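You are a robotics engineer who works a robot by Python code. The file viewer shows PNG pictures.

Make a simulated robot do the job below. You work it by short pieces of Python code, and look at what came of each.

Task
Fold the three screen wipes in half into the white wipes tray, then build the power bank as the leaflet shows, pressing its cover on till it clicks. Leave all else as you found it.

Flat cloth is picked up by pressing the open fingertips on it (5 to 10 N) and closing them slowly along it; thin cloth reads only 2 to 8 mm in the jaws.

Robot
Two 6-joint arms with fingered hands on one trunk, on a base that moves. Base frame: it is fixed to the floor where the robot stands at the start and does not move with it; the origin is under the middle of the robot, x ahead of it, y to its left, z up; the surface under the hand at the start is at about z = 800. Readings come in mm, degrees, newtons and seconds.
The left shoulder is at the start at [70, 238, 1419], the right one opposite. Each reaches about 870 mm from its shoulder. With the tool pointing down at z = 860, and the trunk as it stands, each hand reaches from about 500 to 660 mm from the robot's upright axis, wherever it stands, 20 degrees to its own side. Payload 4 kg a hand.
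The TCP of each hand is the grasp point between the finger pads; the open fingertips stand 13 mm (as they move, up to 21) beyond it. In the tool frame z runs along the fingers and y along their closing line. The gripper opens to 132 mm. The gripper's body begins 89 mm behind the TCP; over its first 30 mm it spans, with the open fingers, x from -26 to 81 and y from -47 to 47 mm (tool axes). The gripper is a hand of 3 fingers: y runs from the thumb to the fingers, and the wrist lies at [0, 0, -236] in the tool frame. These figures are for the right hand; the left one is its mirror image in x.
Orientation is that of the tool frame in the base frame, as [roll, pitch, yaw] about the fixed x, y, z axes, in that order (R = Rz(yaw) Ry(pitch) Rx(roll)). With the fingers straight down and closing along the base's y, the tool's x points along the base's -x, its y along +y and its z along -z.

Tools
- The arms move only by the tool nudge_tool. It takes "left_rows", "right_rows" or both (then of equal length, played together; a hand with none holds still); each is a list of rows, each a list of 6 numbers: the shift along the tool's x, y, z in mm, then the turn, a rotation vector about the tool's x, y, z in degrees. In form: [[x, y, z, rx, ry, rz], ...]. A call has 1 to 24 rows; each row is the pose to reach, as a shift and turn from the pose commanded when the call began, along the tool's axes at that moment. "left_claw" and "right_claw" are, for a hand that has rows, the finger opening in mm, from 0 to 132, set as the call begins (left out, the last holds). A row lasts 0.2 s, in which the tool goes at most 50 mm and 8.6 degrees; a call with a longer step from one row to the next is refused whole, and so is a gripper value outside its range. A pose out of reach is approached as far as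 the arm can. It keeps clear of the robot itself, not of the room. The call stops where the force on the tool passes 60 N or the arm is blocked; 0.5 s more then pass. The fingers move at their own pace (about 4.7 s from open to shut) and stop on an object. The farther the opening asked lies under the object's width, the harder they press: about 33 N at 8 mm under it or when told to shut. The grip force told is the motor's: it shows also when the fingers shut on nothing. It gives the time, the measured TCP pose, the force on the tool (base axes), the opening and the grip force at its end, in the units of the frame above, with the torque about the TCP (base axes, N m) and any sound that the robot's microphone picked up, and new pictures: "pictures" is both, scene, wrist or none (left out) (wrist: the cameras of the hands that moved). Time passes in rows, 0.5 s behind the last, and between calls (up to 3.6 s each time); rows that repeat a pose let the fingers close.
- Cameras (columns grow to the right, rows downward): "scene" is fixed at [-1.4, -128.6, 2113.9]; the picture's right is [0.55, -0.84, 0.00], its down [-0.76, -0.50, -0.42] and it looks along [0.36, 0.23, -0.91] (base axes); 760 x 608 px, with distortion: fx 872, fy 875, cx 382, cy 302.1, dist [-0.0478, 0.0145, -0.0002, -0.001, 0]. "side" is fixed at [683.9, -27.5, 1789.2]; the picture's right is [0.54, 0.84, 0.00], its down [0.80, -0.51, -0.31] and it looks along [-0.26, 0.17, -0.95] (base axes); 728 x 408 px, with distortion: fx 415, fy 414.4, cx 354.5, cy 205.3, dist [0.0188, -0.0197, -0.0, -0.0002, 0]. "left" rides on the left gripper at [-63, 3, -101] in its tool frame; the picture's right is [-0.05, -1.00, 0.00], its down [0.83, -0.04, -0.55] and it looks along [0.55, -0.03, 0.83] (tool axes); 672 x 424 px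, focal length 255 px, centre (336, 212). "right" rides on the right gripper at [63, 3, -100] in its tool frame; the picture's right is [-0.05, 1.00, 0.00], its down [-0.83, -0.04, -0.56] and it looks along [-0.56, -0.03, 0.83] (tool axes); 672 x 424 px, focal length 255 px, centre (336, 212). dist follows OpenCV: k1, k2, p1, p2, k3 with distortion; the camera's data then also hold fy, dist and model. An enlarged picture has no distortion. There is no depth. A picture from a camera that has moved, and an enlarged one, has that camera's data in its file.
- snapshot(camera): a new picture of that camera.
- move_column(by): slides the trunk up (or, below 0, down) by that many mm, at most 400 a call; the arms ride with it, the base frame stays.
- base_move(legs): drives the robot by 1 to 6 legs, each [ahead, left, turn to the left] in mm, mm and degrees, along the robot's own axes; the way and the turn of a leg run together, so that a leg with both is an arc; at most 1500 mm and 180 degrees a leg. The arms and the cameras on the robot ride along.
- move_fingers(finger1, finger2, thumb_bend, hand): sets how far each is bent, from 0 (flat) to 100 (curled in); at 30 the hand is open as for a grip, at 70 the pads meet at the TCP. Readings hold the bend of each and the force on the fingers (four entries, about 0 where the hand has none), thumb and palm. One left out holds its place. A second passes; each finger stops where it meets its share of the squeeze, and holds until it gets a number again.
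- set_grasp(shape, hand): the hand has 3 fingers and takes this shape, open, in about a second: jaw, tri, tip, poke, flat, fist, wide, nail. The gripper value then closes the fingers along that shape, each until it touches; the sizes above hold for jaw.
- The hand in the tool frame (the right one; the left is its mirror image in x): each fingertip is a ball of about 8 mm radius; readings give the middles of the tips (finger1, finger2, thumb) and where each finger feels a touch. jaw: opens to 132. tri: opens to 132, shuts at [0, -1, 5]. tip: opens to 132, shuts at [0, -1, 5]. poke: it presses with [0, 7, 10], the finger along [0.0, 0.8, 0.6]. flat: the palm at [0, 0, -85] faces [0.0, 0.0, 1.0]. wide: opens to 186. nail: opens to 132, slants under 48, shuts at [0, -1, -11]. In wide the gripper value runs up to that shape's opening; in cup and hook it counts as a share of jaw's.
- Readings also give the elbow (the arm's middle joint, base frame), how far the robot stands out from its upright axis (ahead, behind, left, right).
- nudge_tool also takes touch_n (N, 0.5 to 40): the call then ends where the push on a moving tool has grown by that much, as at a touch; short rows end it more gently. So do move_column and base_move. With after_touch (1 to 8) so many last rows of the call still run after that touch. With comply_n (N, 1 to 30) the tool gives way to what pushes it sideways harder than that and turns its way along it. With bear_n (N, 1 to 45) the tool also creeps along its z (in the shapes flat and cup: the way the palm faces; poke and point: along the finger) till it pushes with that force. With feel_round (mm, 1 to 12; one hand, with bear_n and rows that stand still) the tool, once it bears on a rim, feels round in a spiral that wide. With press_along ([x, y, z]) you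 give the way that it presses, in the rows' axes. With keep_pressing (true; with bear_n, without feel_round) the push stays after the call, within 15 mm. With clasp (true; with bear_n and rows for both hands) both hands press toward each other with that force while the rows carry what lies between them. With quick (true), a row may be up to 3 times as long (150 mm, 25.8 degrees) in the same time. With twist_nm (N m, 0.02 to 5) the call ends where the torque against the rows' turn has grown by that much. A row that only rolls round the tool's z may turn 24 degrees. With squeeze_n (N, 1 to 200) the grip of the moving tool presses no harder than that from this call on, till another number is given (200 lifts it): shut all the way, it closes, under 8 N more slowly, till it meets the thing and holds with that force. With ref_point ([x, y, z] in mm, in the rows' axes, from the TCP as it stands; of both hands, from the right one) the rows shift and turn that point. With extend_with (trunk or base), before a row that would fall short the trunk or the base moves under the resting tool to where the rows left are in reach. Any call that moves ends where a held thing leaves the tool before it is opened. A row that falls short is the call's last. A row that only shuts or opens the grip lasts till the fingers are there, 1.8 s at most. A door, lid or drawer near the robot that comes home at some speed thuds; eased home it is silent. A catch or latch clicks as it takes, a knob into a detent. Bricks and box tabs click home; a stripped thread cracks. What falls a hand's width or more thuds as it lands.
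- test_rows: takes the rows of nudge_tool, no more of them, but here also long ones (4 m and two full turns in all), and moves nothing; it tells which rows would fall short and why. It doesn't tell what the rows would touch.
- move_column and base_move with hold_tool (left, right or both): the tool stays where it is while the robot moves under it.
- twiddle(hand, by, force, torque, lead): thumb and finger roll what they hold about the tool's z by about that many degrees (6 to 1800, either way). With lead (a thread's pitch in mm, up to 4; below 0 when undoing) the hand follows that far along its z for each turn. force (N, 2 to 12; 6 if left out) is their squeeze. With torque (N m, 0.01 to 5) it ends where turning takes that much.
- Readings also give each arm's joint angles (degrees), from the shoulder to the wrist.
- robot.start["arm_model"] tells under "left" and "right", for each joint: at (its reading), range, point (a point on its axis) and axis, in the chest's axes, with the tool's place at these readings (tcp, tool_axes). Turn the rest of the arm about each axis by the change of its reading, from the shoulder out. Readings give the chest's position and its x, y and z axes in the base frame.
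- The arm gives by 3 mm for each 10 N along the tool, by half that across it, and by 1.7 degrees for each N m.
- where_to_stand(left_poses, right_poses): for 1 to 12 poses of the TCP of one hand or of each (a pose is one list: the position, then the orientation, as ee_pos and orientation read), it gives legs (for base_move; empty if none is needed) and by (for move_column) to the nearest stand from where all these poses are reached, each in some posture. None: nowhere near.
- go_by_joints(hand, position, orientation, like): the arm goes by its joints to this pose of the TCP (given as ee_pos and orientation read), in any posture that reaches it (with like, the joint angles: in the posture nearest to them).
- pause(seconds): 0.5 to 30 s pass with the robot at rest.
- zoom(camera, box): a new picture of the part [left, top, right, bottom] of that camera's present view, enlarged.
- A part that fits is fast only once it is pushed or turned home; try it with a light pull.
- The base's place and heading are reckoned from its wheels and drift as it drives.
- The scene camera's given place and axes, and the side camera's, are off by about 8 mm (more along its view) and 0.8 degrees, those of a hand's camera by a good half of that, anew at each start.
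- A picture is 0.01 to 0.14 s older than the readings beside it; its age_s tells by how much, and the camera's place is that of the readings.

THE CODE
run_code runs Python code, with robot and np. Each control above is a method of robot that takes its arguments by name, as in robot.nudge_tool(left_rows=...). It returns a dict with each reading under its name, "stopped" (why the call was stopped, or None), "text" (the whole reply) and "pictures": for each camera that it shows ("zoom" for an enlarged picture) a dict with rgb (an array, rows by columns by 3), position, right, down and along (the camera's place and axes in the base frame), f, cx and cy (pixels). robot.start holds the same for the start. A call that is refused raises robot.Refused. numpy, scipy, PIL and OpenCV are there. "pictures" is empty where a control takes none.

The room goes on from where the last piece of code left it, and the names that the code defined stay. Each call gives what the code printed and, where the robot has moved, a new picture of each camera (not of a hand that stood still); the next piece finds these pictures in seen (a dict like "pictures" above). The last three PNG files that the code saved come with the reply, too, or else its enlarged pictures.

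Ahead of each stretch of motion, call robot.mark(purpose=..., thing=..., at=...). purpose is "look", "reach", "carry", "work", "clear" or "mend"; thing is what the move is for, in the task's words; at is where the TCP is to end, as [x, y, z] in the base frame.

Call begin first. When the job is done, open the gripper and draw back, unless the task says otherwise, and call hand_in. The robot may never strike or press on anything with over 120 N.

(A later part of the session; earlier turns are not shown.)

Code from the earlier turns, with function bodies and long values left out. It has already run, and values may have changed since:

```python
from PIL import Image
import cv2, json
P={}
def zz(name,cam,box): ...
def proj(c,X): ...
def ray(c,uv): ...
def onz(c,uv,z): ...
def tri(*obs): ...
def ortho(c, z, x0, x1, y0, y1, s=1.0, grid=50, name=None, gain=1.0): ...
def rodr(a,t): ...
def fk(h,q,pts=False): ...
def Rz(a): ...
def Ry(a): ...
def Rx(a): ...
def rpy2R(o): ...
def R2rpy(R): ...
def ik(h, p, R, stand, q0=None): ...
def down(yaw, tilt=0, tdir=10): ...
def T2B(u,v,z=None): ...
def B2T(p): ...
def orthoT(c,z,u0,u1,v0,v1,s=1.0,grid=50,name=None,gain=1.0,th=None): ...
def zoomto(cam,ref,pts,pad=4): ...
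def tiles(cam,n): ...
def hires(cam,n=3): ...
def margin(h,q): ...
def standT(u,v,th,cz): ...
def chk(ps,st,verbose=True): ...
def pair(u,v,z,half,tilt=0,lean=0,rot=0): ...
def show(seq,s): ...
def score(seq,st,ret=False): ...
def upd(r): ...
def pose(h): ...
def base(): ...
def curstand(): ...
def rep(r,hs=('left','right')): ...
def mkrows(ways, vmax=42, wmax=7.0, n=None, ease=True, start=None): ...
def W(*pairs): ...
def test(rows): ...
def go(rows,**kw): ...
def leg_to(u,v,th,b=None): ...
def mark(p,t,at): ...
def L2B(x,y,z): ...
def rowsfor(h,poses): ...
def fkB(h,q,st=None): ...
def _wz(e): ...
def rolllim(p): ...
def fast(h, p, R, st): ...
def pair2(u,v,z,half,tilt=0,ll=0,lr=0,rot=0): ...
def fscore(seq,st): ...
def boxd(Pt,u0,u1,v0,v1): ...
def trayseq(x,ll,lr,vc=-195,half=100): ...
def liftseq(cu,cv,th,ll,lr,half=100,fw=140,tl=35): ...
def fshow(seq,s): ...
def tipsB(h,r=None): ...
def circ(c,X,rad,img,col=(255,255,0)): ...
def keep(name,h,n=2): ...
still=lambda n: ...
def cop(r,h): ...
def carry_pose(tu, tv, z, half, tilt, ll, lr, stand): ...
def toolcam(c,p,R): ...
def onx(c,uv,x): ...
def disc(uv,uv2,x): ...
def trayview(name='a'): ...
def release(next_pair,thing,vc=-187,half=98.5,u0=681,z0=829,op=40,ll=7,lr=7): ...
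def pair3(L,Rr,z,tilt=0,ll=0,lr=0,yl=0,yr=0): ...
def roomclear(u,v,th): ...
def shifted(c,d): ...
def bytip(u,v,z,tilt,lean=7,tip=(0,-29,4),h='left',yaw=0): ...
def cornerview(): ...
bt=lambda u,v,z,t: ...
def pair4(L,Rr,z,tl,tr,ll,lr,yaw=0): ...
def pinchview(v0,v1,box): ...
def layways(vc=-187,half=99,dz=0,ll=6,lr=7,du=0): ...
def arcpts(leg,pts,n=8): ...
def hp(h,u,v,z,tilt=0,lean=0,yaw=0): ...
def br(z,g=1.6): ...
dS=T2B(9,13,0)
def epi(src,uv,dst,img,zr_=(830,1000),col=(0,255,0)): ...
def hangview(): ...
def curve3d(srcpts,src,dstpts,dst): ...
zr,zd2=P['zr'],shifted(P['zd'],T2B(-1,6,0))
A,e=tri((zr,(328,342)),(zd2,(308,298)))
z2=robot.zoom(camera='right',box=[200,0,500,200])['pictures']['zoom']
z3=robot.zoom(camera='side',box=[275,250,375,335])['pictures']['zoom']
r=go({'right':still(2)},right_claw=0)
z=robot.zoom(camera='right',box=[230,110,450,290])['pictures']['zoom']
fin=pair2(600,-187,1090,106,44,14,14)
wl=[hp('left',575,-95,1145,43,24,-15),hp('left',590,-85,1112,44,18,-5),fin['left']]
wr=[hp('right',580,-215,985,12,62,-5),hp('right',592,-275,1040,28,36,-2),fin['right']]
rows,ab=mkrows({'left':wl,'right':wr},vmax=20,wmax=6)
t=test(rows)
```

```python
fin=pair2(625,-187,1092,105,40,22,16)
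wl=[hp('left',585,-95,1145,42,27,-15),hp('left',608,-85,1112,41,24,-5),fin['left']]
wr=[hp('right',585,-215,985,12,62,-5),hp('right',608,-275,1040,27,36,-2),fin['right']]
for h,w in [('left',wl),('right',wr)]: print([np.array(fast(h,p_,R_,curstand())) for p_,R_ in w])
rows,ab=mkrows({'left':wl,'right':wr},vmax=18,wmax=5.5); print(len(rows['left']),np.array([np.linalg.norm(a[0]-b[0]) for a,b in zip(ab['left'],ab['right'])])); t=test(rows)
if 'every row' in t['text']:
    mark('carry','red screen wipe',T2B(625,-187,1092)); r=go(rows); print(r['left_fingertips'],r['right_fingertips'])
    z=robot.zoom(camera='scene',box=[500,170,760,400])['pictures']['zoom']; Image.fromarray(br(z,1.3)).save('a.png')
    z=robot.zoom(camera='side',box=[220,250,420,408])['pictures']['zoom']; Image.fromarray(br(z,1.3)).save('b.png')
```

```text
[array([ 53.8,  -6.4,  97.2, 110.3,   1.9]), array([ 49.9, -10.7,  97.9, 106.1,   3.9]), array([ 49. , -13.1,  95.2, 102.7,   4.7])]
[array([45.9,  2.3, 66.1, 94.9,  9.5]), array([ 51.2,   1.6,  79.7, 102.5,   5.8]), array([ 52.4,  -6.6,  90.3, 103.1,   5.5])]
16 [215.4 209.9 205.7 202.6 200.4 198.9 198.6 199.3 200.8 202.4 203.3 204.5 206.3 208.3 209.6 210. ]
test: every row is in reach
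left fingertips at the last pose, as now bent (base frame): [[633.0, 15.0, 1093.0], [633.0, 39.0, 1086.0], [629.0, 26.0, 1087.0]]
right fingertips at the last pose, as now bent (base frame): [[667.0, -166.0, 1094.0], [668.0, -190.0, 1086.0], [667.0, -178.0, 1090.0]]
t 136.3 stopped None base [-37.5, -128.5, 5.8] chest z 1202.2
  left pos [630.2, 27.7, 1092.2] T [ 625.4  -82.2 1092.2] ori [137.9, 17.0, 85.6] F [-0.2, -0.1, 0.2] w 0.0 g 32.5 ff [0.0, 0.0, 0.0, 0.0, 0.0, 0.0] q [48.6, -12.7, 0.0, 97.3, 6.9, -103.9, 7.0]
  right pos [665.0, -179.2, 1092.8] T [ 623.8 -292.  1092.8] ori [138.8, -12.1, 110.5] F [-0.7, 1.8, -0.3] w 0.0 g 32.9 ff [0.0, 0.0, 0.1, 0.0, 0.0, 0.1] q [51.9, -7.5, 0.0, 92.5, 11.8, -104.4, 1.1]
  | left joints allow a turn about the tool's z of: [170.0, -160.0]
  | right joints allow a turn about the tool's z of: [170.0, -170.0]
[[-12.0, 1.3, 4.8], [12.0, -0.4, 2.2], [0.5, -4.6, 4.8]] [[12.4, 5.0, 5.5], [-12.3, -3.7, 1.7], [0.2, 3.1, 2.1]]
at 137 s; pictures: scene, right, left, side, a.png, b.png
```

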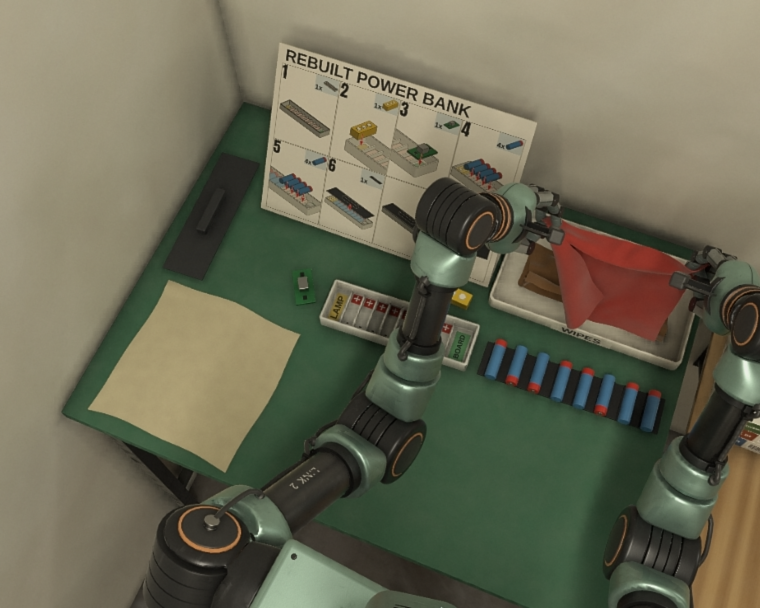

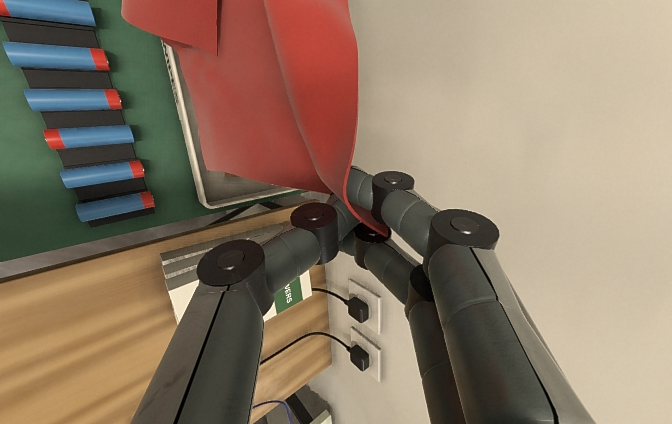

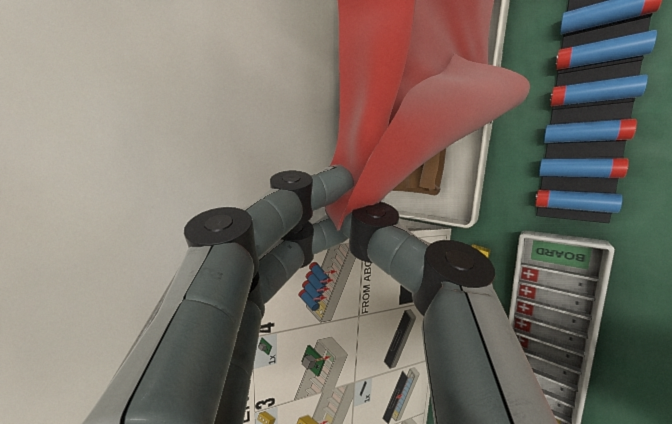

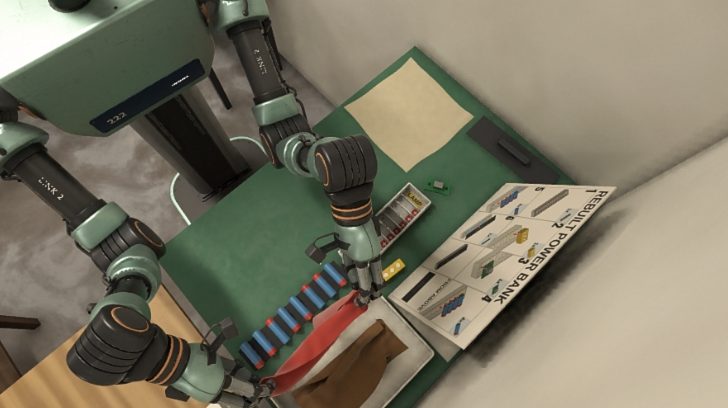

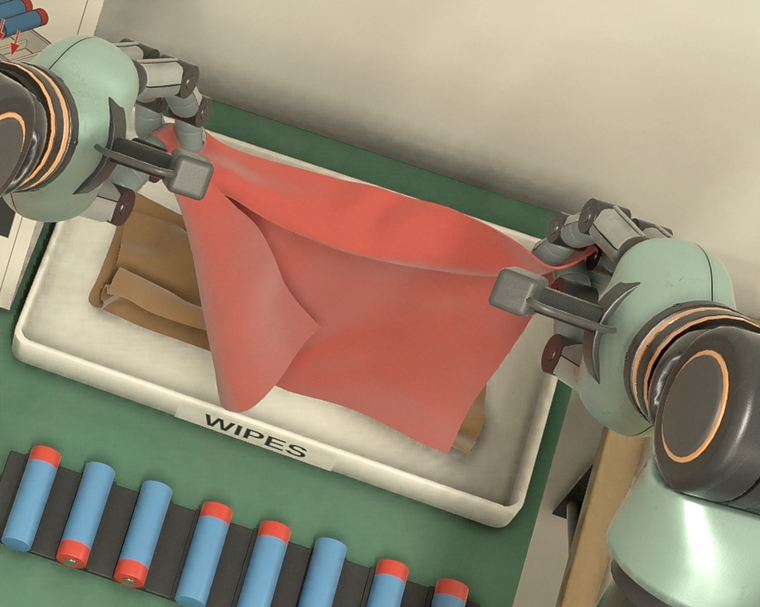

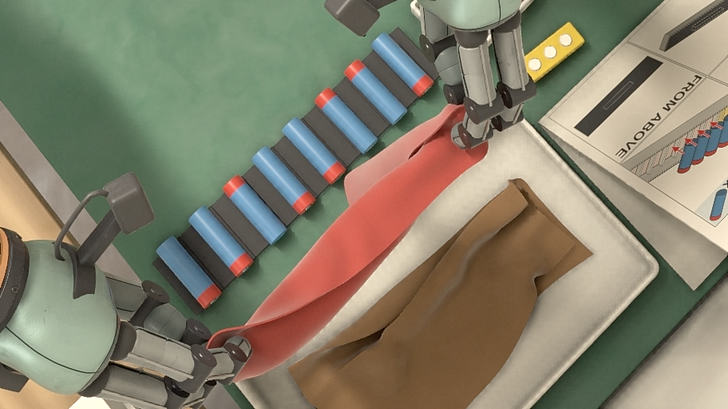

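```python
wr=[hp('right',622,-280,1135,44,12,0),hp('right',615,-262,1172,48,10,0)]
wl=[hp('left',608,-115,1035,24,48,0),hp('left',590,-170,995,5,74,0)]
wl2=[hp('left',585,-160,990,4,76,0),hp('left',575,-85,965,0,80,0)]
for h,w in [('left',wl+wl2),('right',wr)]: print([np.array(fast(h,p_,R_,curstand())) for p_,R_ in w])
rows,ab=mkrows({'left':wl,'right':wr},vmax=20,wmax=6); print(len(rows['left']),np.array([np.linalg.norm(a[0]-b[0]) for a,b in zip(ab['left'],ab['right'])])); t=test(rows)
if 'every row' in t['text']:
    mark('mend','red screen wipe',wl[-1][0]); r=go(rows)
    r1,ab=mkrows({'left':wl2[:1]},n=4,ease=False); r2,ab2=mkrows({'left':wl2[1:]},vmax=18,start={'left':ab['left'][-1]})
    r=go({'left':rowsfor('left',ab['left']+ab2['left'])},left_claw=36)
    r=upd(robot.pause(seconds=5))
    P['zl']=robot.zoom(camera='left',box=[170,0,500,220])['pictures']['zoom']; Image.fromarray(br(P['zl'],1.4)).save('a.png')
    P['zs']=robot.zoom(camera='scene',box=[540,200,740,400])['pictures']['zoom']; Image.fromarray(br(P['zs'],1.3)).save('b.png')
    P['zd']=robot.zoom(camera='side',box=[220,310,340,408])['pictures']['zoom']; Image.fromarray(br(P['zd'],1.3)).save('c.png')
```

```text
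[array([46.7, -2.1, 81.8, 97.1,  8.4]), array([45.3, -1.7, 61.1, 88.5,  9.1]), array([43.7, -0.3, 61.5, 88.7,  9.3]), array([40.6,  8.5, 58.8, 91.9,  8.2])]
[array([ 55.1, -11.5,  93.2, 104.7,   4.7]), array([ 56.9, -16.7,  95.9, 105.2,   2.7])]
12 [206.5 201.5 197.8 195.3 193.9 193.3 193.5 194.3 195.8 197.9 200.  201. ]
test: every row is in reach
left fingertips at the last pose, as now bent (base frame): [[612.0, -72.0, 1004.0], [610.0, -64.0, 982.0], [607.0, -69.0, 993.0]]
right fingertips at the last pose, as now bent (base frame): [[655.0, -137.0, 1173.0], [653.0, -162.0, 1166.0], [654.0, -150.0, 1172.0]]
t 141.0 stopped None base [-37.5, -128.5, 5.8] chest z 1202.2
  left pos [610.3, -63.6, 994.1] T [ 590.  -168.6  994.1] ori [161.4, 73.0, 82.0] F [0.0, -0.6, 1.1] w 0.0 g 32.8 ff [0.0, 0.0, 0.0, 0.0, 0.0, 0.1] q [43.9, -1.2, 0.0, 64.2, 71.9, -89.2, 13.4]
  right pos [650.9, -150.9, 1171.4] T [ 614.8 -261.6 1171.4] ori [131.6, -6.5, 107.2] F [-0.6, 1.4, -0.7] w 0.0 g 32.8 ff [0.0, 0.0, 0.0, 0.1, 0.0, 0.0] q [56.5, -18.1, 0.0, 97.4, -5.2, -106.1, -1.5]
  | left joints allow a turn about the tool's z of: [180.0, -160.0]
  | right joints allow a turn about the tool's z of: [170.0, -170.0]
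t 143.7 stopped None base [-37.5, -128.5, 5.8] chest z 1202.2
  left pos [581.0, 15.9, 965.1] T [574.9 -85.2 965.1] ori [-178.3, 79.8, 101.9] F [-0.1, -0.7, 1.0] w 37.0 g 0.0 ff [0.0, 0.0, 0.0, 0.0, 0.0, 0.0] q [39.0, 9.1, 0.0, 62.3, 87.1, -91.8, 11.6]
  | left joints allow a turn about the tool's z of: [180.0, -160.0]
at 149 s; pictures: scene, right, left, side, a.png, b.png, c.png
```

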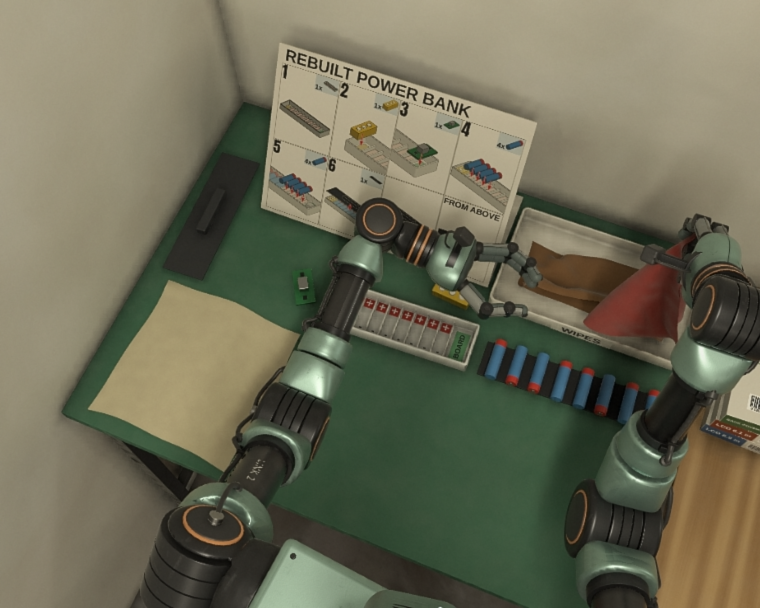

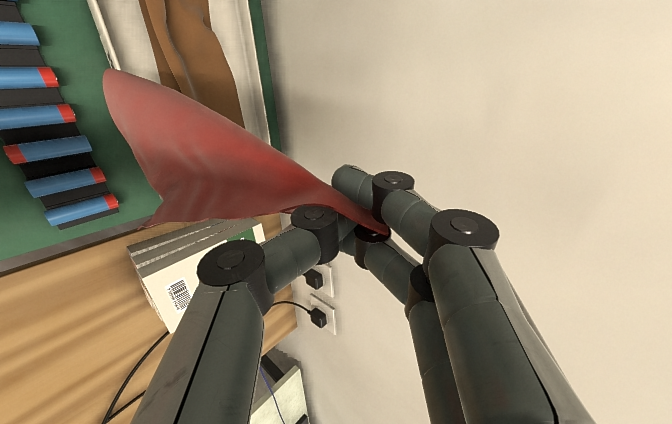

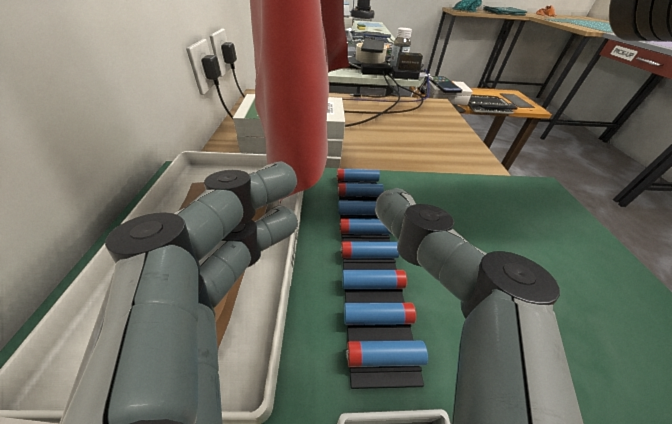

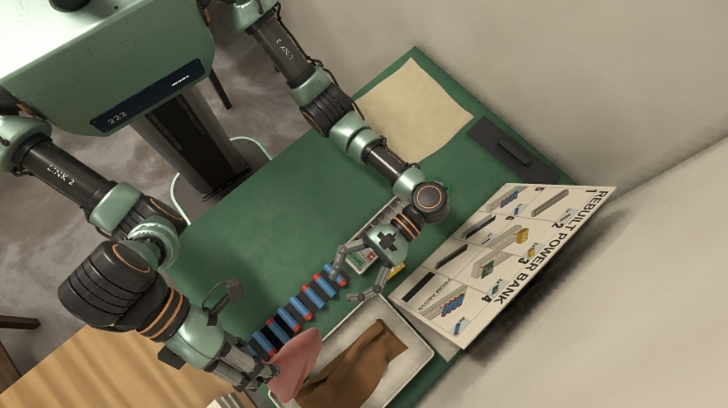

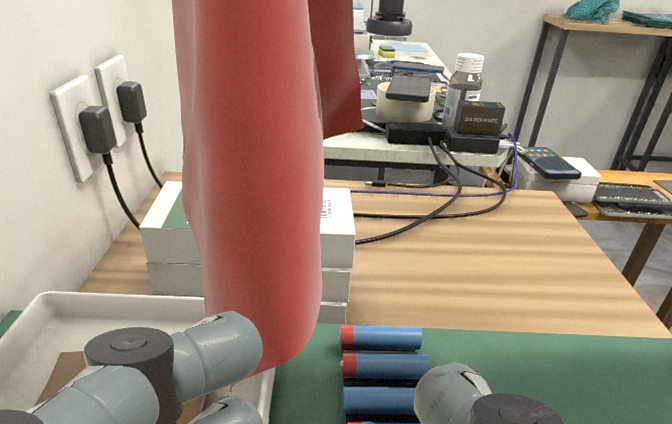

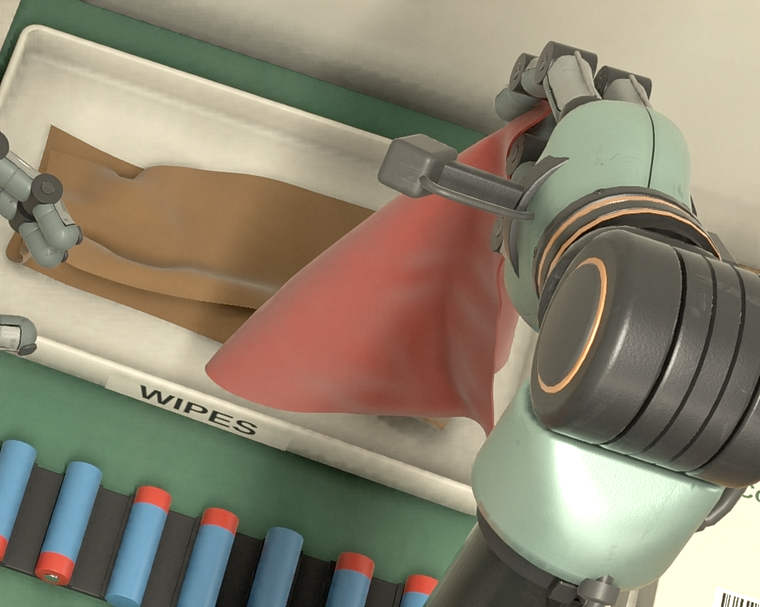

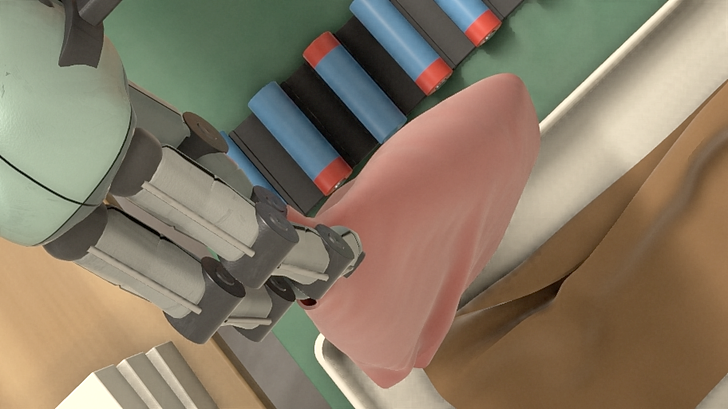

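```python
zl,zs2,zd2=P['zl'],shifted(P['zs'],dS),shifted(P['zd'],T2B(-1,6,0))
P['zr']=robot.zoom(camera='right',box=[90,50,410,260])['pictures']['zoom']; zr=P['zr']; Image.fromarray(br(zr,1.4)).save('a.png')
rf=robot.snapshot(camera='right')['pictures']['right']
G=tipsB('right').mean(0); print('grip',B2T(G))
for n,ob in [('N',[(zl,(362,130)),(zs2,(489,436)),(rf,(142,225))]),('fold',[(zs2,(206,370)),(rf,(107,70)),(zd2,(507,73))])]:
    X,e=tri(*ob); print(n,B2T(X),np.array(e),round(np.linalg.norm(X-G)))
E=curve3d([(150,215),(163,200),(150,180),(130,145)],rf,[(489,436),(478,420),(440,417),(380,412),(300,412),(240,400),(206,370)],zs2)
```

```text
grip [ 618.  -260.8 1170.3]
N [ 570.  -311.2  971.7] [ 8.  11.4  4.4] 210
fold [ 591.5 -181.8  914.9] [1.9 0.5 1.7] 269
(150, 215) [ 569.5 -294.6 1004.7] 0.0
(163, 200) [ 589.2 -296.8  964.6] 0.1
(150, 180) [ 585.9 -277.   957.7] 0.1
(130, 145) [ 584.4 -246.   935. ] 0.1
at 149 s; pictures: a.png
```

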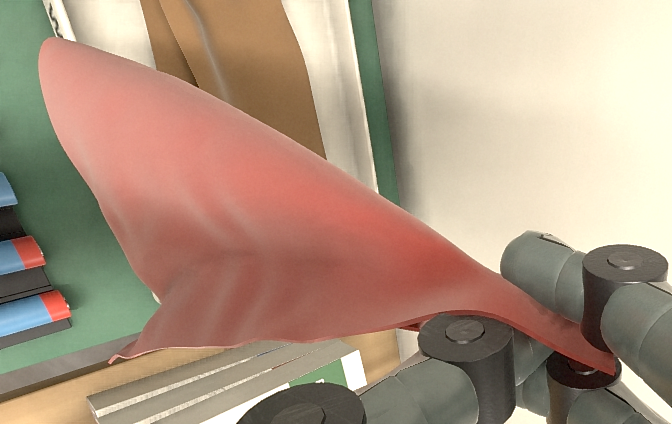

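```python
b=base(); st2=(b[0],b[1],b[2],1302)
def rollz(ps,a): return (ps[0],ps[1]@Rz(a))
wr=[rollz(hp('right',610,-262,1163,32,10,0),35),rollz(hp('right',600,-262,1152,24,8,0),80),rollz(hp('right',595,-262,1150,24,8,0),128)]
wl=[hp('left',570,-90,1020,0,80,4),hp('left',560,-90,980,0,80,8),hp('left',555,-90,958,0,80,10)]
for h,w in [('left',wl),('right',wr)]: print([np.array(fast(h,p_,R_,st2)) for p_,R_ in w])
print(np.array(fast('left',*hp('left',585,-200,958,0,80,15),st2)))
mark('mend','red screen wipe',wr[-1][0])
r=upd(robot.move_column(by=100,hold_tool='right')); rep(r)
rows,ab=mkrows({'left':wl,'right':wr},vmax=20,wmax=7); print(len(rows['left'])); t=test(rows)
if 'every row' in t['text']:
    r=go(rows); r=upd(robot.pause(seconds=5))
    P['zl']=robot.zoom(camera='left',box=[170,0,500,220])['pictures']['zoom']; Image.fromarray(br(P['zl'],1.4)).save('a.png')
    P['zs']=robot.zoom(camera='scene',box=[540,200,740,400])['pictures']['zoom']; Image.fromarray(br(P['zs'],1.3)).save('b.png')
    P['zd']=robot.zoom(camera='side',box=[220,310,340,408])['pictures']['zoom']; Image.fromarray(br(P['zd'],1.3)).save('c.png')
```

```text
[array([35. ,  7.8, 60.1, 86.7,  8.7]), array([29.2,  7.5, 62.3, 81.7,  9.6]), array([26.7,  7.2, 62.4, 79.2,  9.6])]
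[array([ 52.3, -15. ,  87.3, 108. ,   3. ]), array([ 55.6, -15.2,  81.5, 113.3,   0.3]), array([ 54.6, -15.5,  83.1, 114. ,   0. ])]
[30.9 -5.6 56.  67.5  6.8]
t 150.2 stopped None base [-37.5, -128.5, 5.8] chest z 1242.5
  left pos [581.4, 15.3, 1005.5] T [ 575.2  -85.9 1005.5] ori [-178.2, 79.8, 101.9] F [-0.2, -0.7, 0.9] w 37.0 g 0.0 ff [0.0, 0.0, 0.0, 0.0, 0.0, 0.0] q [39.0, 9.0, 0.0, 62.3, 87.0, -91.8, 11.6]
  right pos [651.6, -150.6, 1170.9] T [ 615.5 -261.5 1170.9] ori [131.6, -6.5, 107.2] F [-0.6, 1.5, -0.6] w 0.0 g 33.3 ff [0.0, 0.0, 0.0, 0.0, 0.0, 0.0] q [50.2, -18.8, 0.0, 99.7, -6.0, -102.2, -3.3]
  | right hand out of reach, approached as far as the arm can: row 1
21
test: right hand would fall short: row 10, 11, 12, 13, 14, 15, 16, 17, 18, 19, 20, 21 (row 10: joint 5 at its end (1 is at the shoulder); short by 4.0 mm and 7.0 degrees; the last pose is in reach with the trunk moved by 50.0 mm; with extend_with the robot looks for a place from which the rows are in reach)
left fingertips at the last pose, as now bent (base frame): [[589.0, 10.0, 969.0], [588.0, 14.0, 946.0], [538.0, -5.0, 957.0]]
right fingertips at the last pose, as now bent (base frame): [[641.0, -164.0, 1146.0], [623.0, -146.0, 1147.0], [630.0, -157.0, 1148.0]]
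at 150 s; pictures: scene, left, side
```

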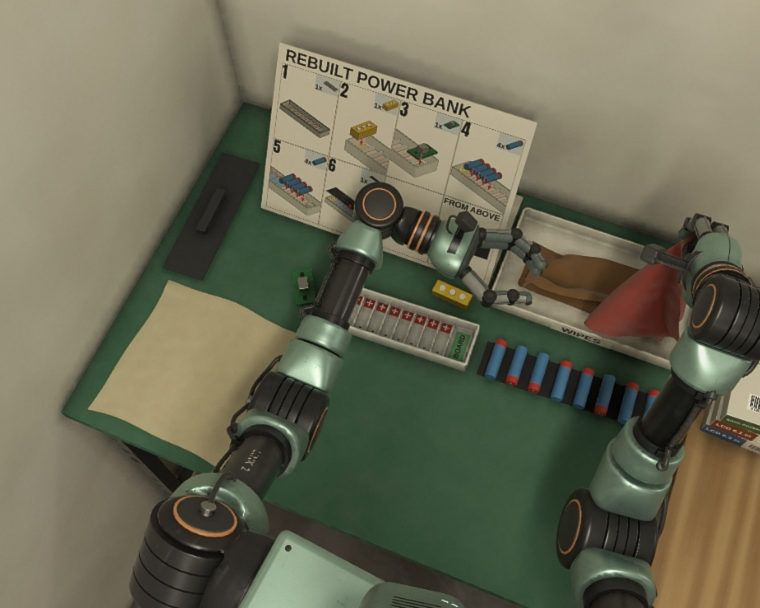

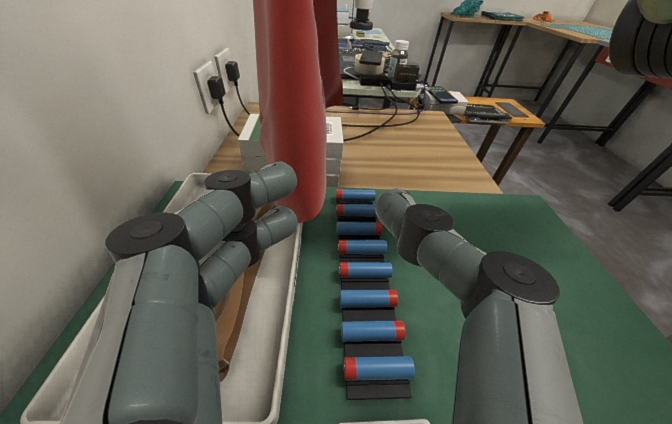

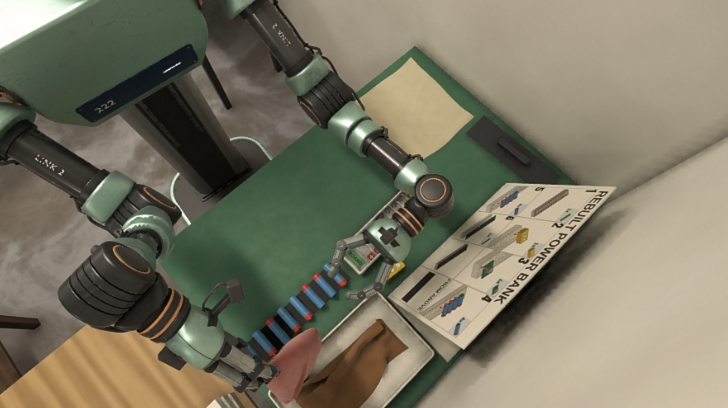

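```python
r=upd(robot.move_column(by=65)); rep(r)
wr=[rollz(hp('right',612,-268,1195,36,10,0),30),rollz(hp('right',603,-268,1160,26,8,0),75),rollz(hp('right',598,-266,1150,24,8,0),128)]
rows,ab=mkrows({'left':wl,'right':wr},vmax=20,wmax=7); print(len(rows['left'])); t=test(rows)
def hang3():
    P['zl']=robot.zoom(camera='left',box=[170,0,500,220])['pictures']['zoom']; Image.fromarray(br(P['zl'],1.4)).save('a.png')
    P['zs']=robot.zoom(camera='scene',box=[540,200,740,400])['pictures']['zoom']; Image.fromarray(br(P['zs'],1.3)).save('b.png')
    P['zd']=robot.zoom(camera='side',box=[220,300,350,408])['pictures']['zoom']; Image.fromarray(br(P['zd'],1.3)).save('c.png')
if 'every row' in t['text']:
    r=go(rows); r=upd(robot.pause(seconds=5)); hang3()
```

```text
t 151.5 stopped None base [-37.5, -128.5, 5.8] chest z 1307.7
  left pos [581.0, 15.3, 1070.5] T [ 574.8  -85.8 1070.5] ori [-178.3, 79.8, 101.9] F [0.1, -0.5, 1.2] w 37.0 g 0.1 ff [0.0, 0.0, 0.1, 0.1, 0.0, 0.0] q [38.9, 9.0, 0.0, 62.5, 87.1, -91.8, 11.6]
  right pos [651.4, -151.0, 1235.5] T [ 615.3 -261.8 1235.5] ori [131.6, -6.5, 107.2] F [-0.4, 1.6, -0.9] w 0.0 g 32.3 ff [0.0, 0.1, 0.1, 0.0, 0.1, 0.0] q [50.1, -18.8, 0.0, 99.8, -6.0, -102.2, -3.3]
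21
test: every row is in reach
left fingertips at the last pose, as now bent (base frame): [[589.0, 10.0, 969.0], [589.0, 14.0, 945.0], [538.0, -5.0, 957.0]]
right fingertips at the last pose, as now bent (base frame): [[645.0, -167.0, 1147.0], [627.0, -149.0, 1148.0], [634.0, -160.0, 1148.0]]
t 156.1 stopped None base [-37.5, -128.5, 5.8] chest z 1307.6
  left pos [562.4, 7.2, 958.3] T [555.1 -90.6 958.3] ori [178.6, 80.2, 108.3] F [-0.2, -0.5, 1.1] w 37.0 g 0.1 ff [0.1, 0.0, 0.1, 0.0, 0.0, 0.1] q [25.7, 7.7, 0.0, 63.3, 87.1, -79.5, 0.6]
  right pos [635.4, -157.9, 1150.9] T [ 598.3 -265.8 1150.9] ori [-158.6, -14.2, -28.8] F [-0.6, 1.1, -0.5] w 0.0 g 33.0 ff [0.0, 0.0, 0.0, 0.0, 0.0, 0.0] q [53.7, -15.7, 0.0, 84.6, -4.1, -114.0, 129.9]
  | left joints allow a turn about the tool's z of: [170.0, -170.0]
  | right joints allow a turn about the tool's z of: [40.0, -300.0]
at 161 s; pictures: scene, right, left, side, a.png, b.png, c.png
```

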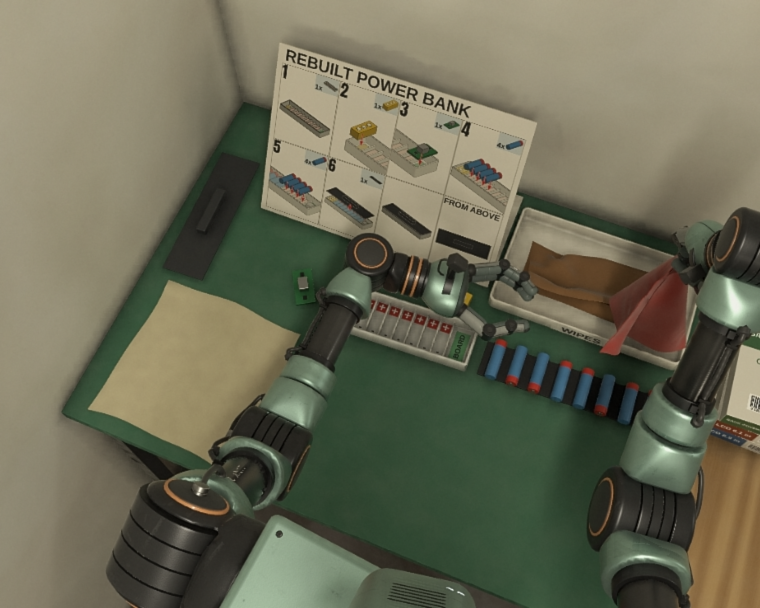

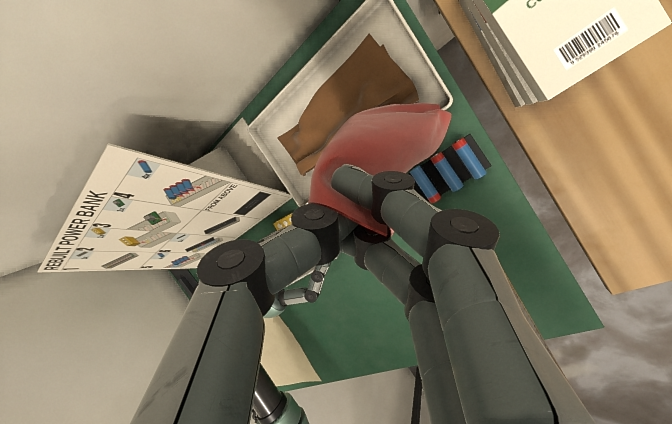

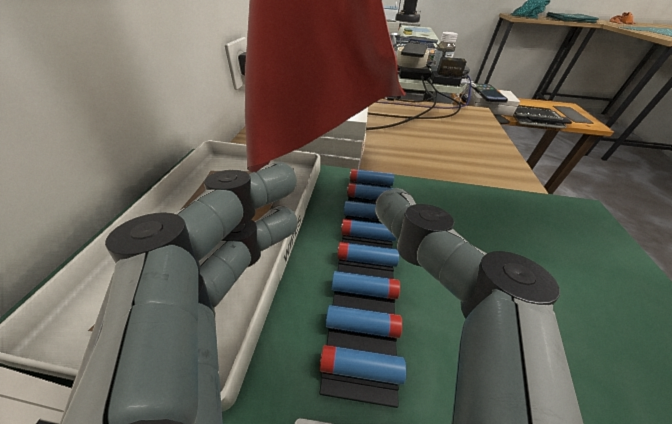

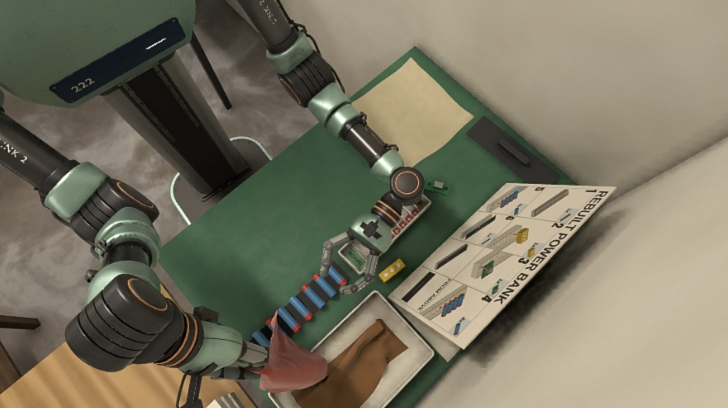

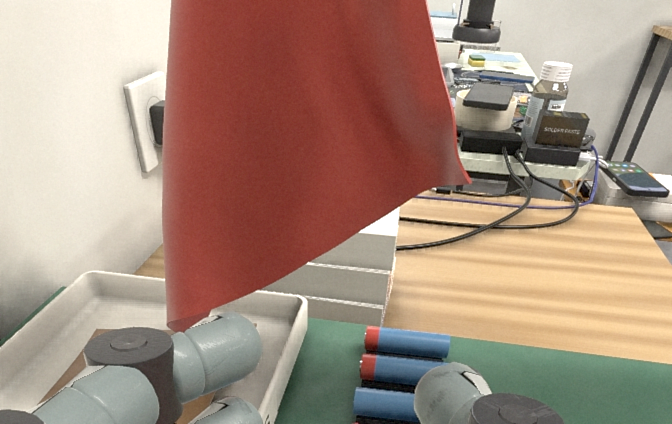

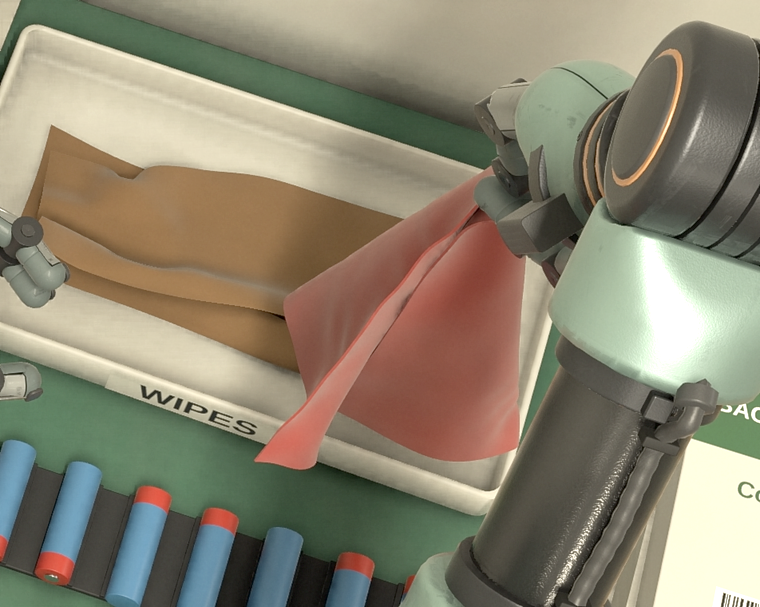

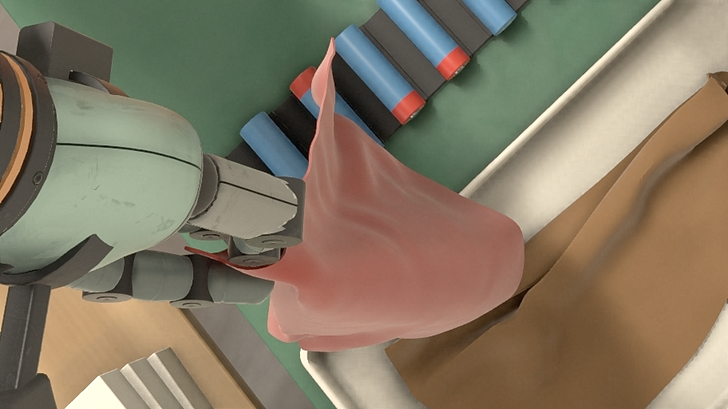

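```python
zl,zs2,zd2=P['zl'],shifted(P['zs'],dS),shifted(P['zd'],T2B(-1,6,0))
G=tipsB('right').mean(0); print('grip',B2T(G))
N,e=tri((zl,(470,180)),(zs2,(255,461)),(zd2,(333,37))); print('N',B2T(N),np.array(e),np.linalg.norm(N-G), B2T(tri((zl,(470,180)),(zd2,(333,37)))[0]))
E1=curve3d([(456,150),(446,100),(428,20)],zl,[(255,461),(290,420),(330,375),(370,315),(405,270),(440,238)],zs2)
E2=curve3d([(432,187),(395,210),(350,240),(300,268)],zl,[(255,461),(285,467),(312,467),(322,430),(303,385),(286,305)],zs2)
imd=br(zd2,1.3)
for X in [N]+E1+E2: q=proj(zd2,X[None])[0]; cv2.circle(imd,(int(q[0]),int(q[1])),3,(0,255,0),-1)
Image.fromarray(imd).save('a.png')
```

```text
grip [ 598.4 -266.8 1148.4]
N [ 524.8 -212.1  973.5] [1.  3.6 3. ] 197.43598989901636 [ 524.3 -209.1  973.6]
(456, 150) [ 531.5 -217.7  981.3] 0.0
(446, 100) [ 538.6 -221.2  997.1] 0.1
(428, 20) [ 549.5 -226.9 1019.6] 0.1
(432, 187) [ 537.9 -236.2  960.4] 0.0
(395, 210) [ 553.4 -243.5  945.6] 0.1
(350, 240) [ 574.5 -244.9  927.2] 0.0
(300, 268) [ 598.5 -234.7  913.4] 0.0
at 161 s; pictures: a.png
```

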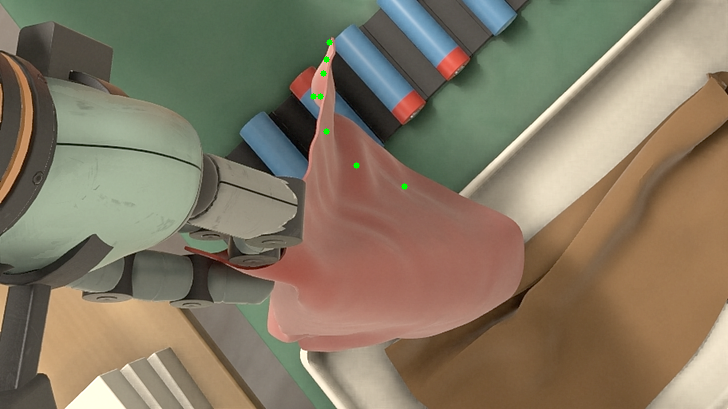

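```python
wl=[hp('left',516,-165,990,0,76,14),hp('left',538,-225,985,0,74,14)]
print([np.array(fast('left',p_,R_,curstand())) for p_,R_ in wl])
rows,ab=mkrows({'left':wl},vmax=20); print(len(rows['left'])); t=test(rows)
if 'every row' in t['text']:
    mark('mend','red screen wipe',wl[-1][0]); r=go(rows)
    z=robot.zoom(camera='left',box=[210,90,470,290])['pictures']['zoom']; Image.fromarray(br(z,1.3)).save('a.png')
    z=robot.zoom(camera='scene',box=[560,290,680,390])['pictures']['zoom']; Image.fromarray(br(z,1.3)).save('b.png')
```

```text
[array([16.8, -3.6, 85. , 75.5,  5.7]), array([ 22.4, -11.4,  76.3,  72.8,  -1.4])]
10
test: left hand would fall short: row 9, 10 (row 9: the arm would meet the robot's body; short by 8.0 mm and 0.0 degrees; the last pose is in reach with the trunk moved by 50.0 mm; with extend_with the robot looks for a place from which the rows are in reach)
left fingertips at the last pose, as now bent (base frame): [[597.0, -124.0, 995.0], [595.0, -118.0, 972.0], [547.0, -142.0, 983.0]]
at 161 s; pictures: scene, side
```

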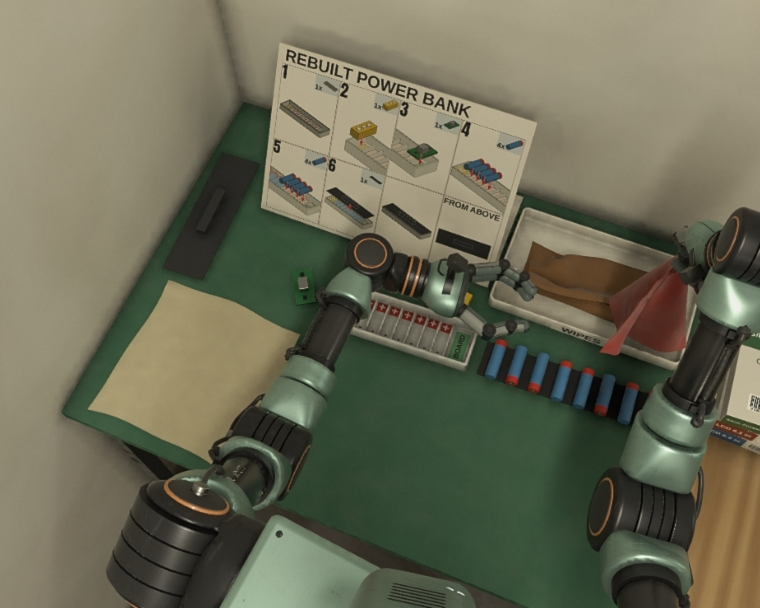

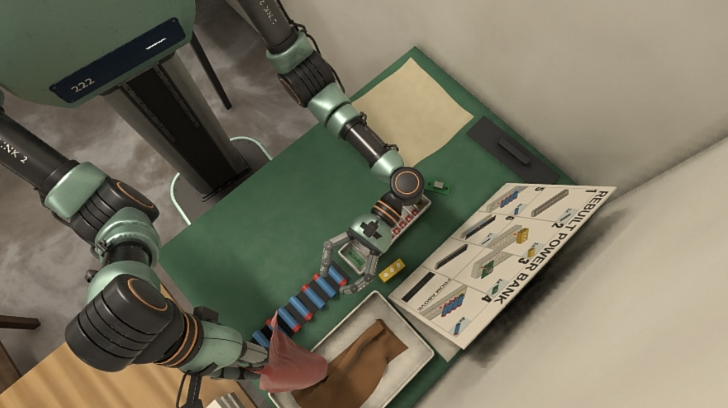

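```python
wl=[hp('left',518,-165,989,0,78,9),hp('left',537,-225,985,0,77,8)]
print([np.array(fast('left',p_,R_,curstand())) for p_,R_ in wl])
rows,ab=mkrows({'left':wl},vmax=20); print(len(rows['left'])); t=test(rows)
if 'every row' in t['text']:
    mark('mend','red screen wipe',wl[-1][0]); r=go(rows)
    z=robot.zoom(camera='left',box=[210,90,470,290])['pictures']['zoom']; Image.fromarray(br(z,1.3)).save('a.png')
    z=robot.zoom(camera='scene',box=[560,290,680,390])['pictures']['zoom']; Image.fromarray(br(z,1.3)).save('b.png')
```

```text
[array([20.5, -2.2, 78.2, 78.7,  7.2]), array([26.5, -9.2, 68.3, 76.1,  2. ])]
9
test: every row is in reach
left fingertips at the last pose, as now bent (base frame): [[596.0, -127.0, 995.0], [595.0, -121.0, 972.0], [544.0, -140.0, 984.0]]
t 164.1 stopped None base [-37.5, -128.5, 5.8] chest z 1307.7
  left pos [568.7, -127.8, 984.8] T [ 537.9 -224.6  984.8] ori [-179.3, 76.9, 109.0] F [-0.3, -0.6, 1.0] w 37.0 g 0.0 ff [0.1, 0.0, 0.1, 0.0, 0.1, 0.0] q [25.2, -9.0, 0.0, 71.1, 66.7, -76.5, 10.0]
  | left joints allow a turn about the tool's z of: [180.0, -160.0]
at 164 s; pictures: scene, left, side, a.png, b.png
```

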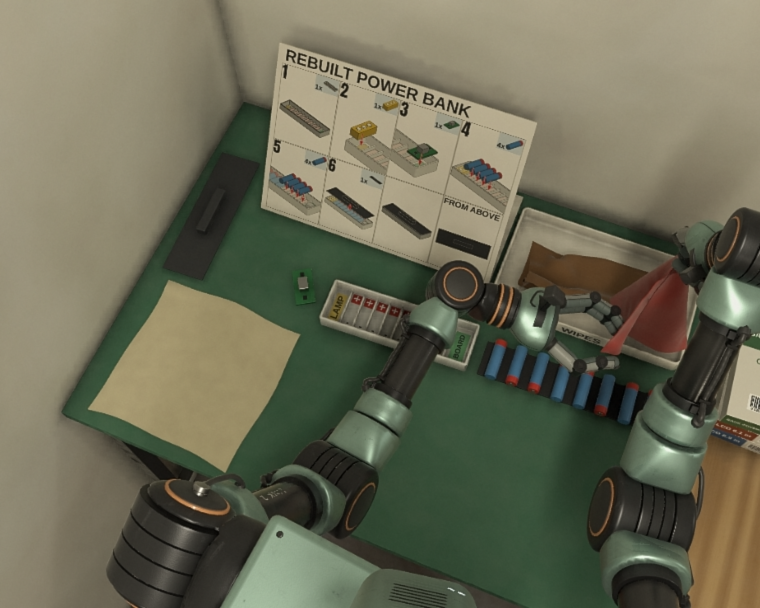

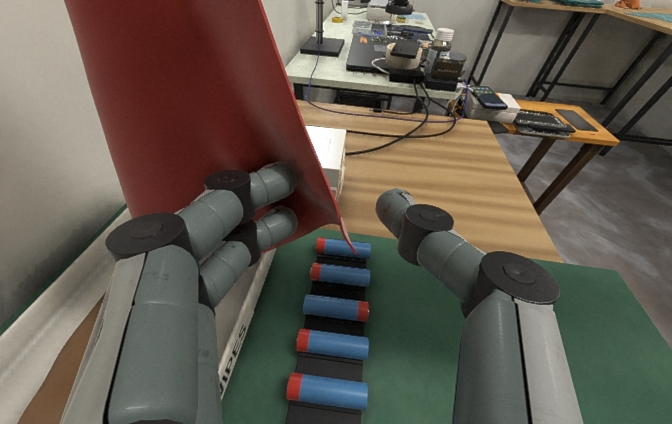

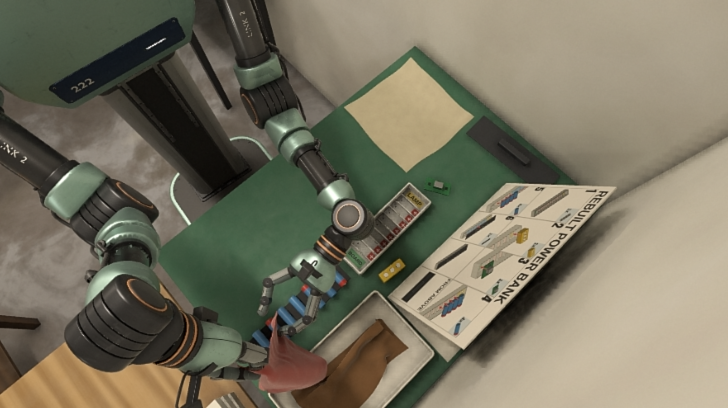

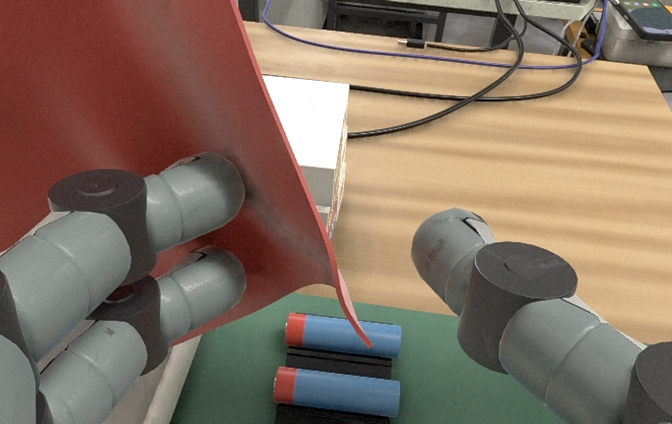

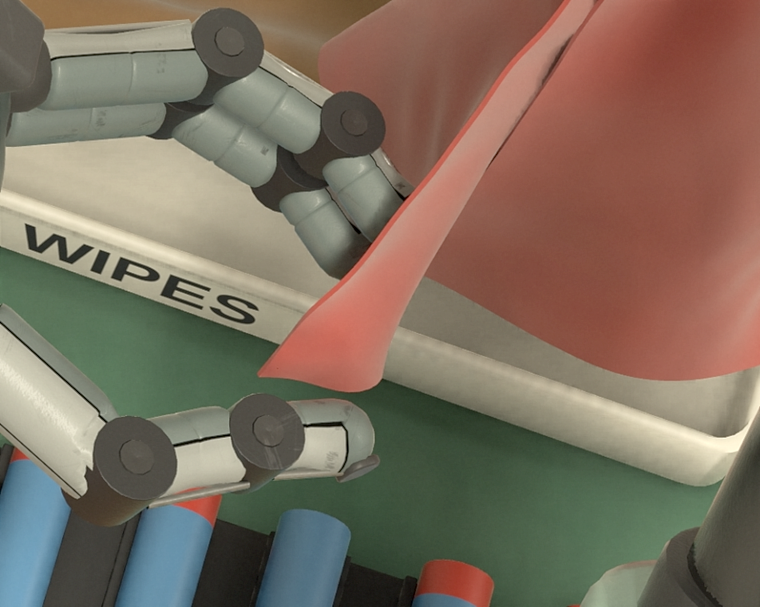

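```python
hang3()
```

```text
at 164 s; pictures: a.png, b.png, c.png
```

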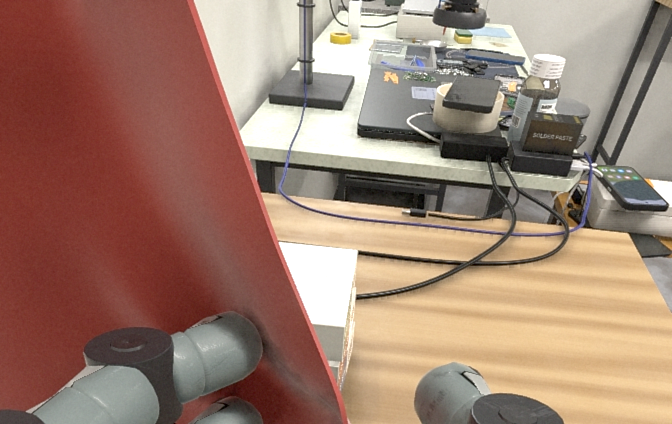

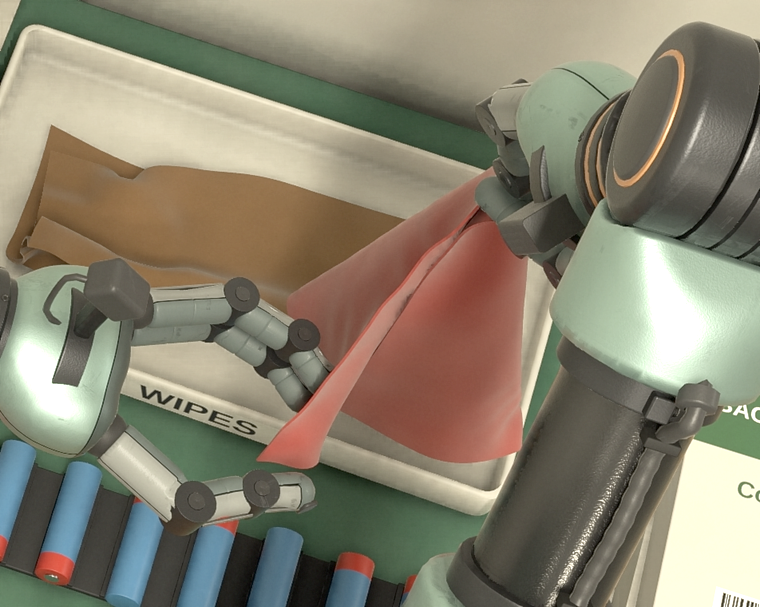

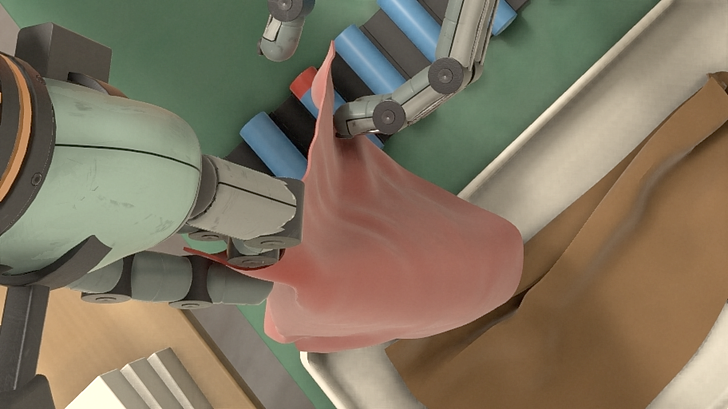

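```python
mark('mend','red screen wipe',pose('left')[0])
r=go({'left':still(2)},left_claw=0)
print(r['left_fingertips'])
if r['left_grip_force']<20:
    r=upd(robot.pause(seconds=0.8)); rep(r,['left'])
hang3()
```

```text
t 166.7 stopped None base [-37.5, -128.5, 5.8] chest z 1307.7
  left pos [568.7, -127.5, 985.0] T [ 537.9 -224.3  985. ] ori [-179.2, 76.9, 109.0] F [0.0, -0.8, 1.8] w 0.0 g 32.9 ff [0.1, 0.1, 0.0, 0.0, 0.0, 0.0] q [25.2, -9.0, 0.0, 71.1, 66.7, -76.5, 10.1]
  | left joints allow a turn about the tool's z of: [180.0, -160.0]
[[-12.0, 1.6, 5.4], [12.0, 5.7, 6.3], [0.1, -4.9, 5.2]]
at 167 s; pictures: scene, left, side, a.png, b.png, c.png
```

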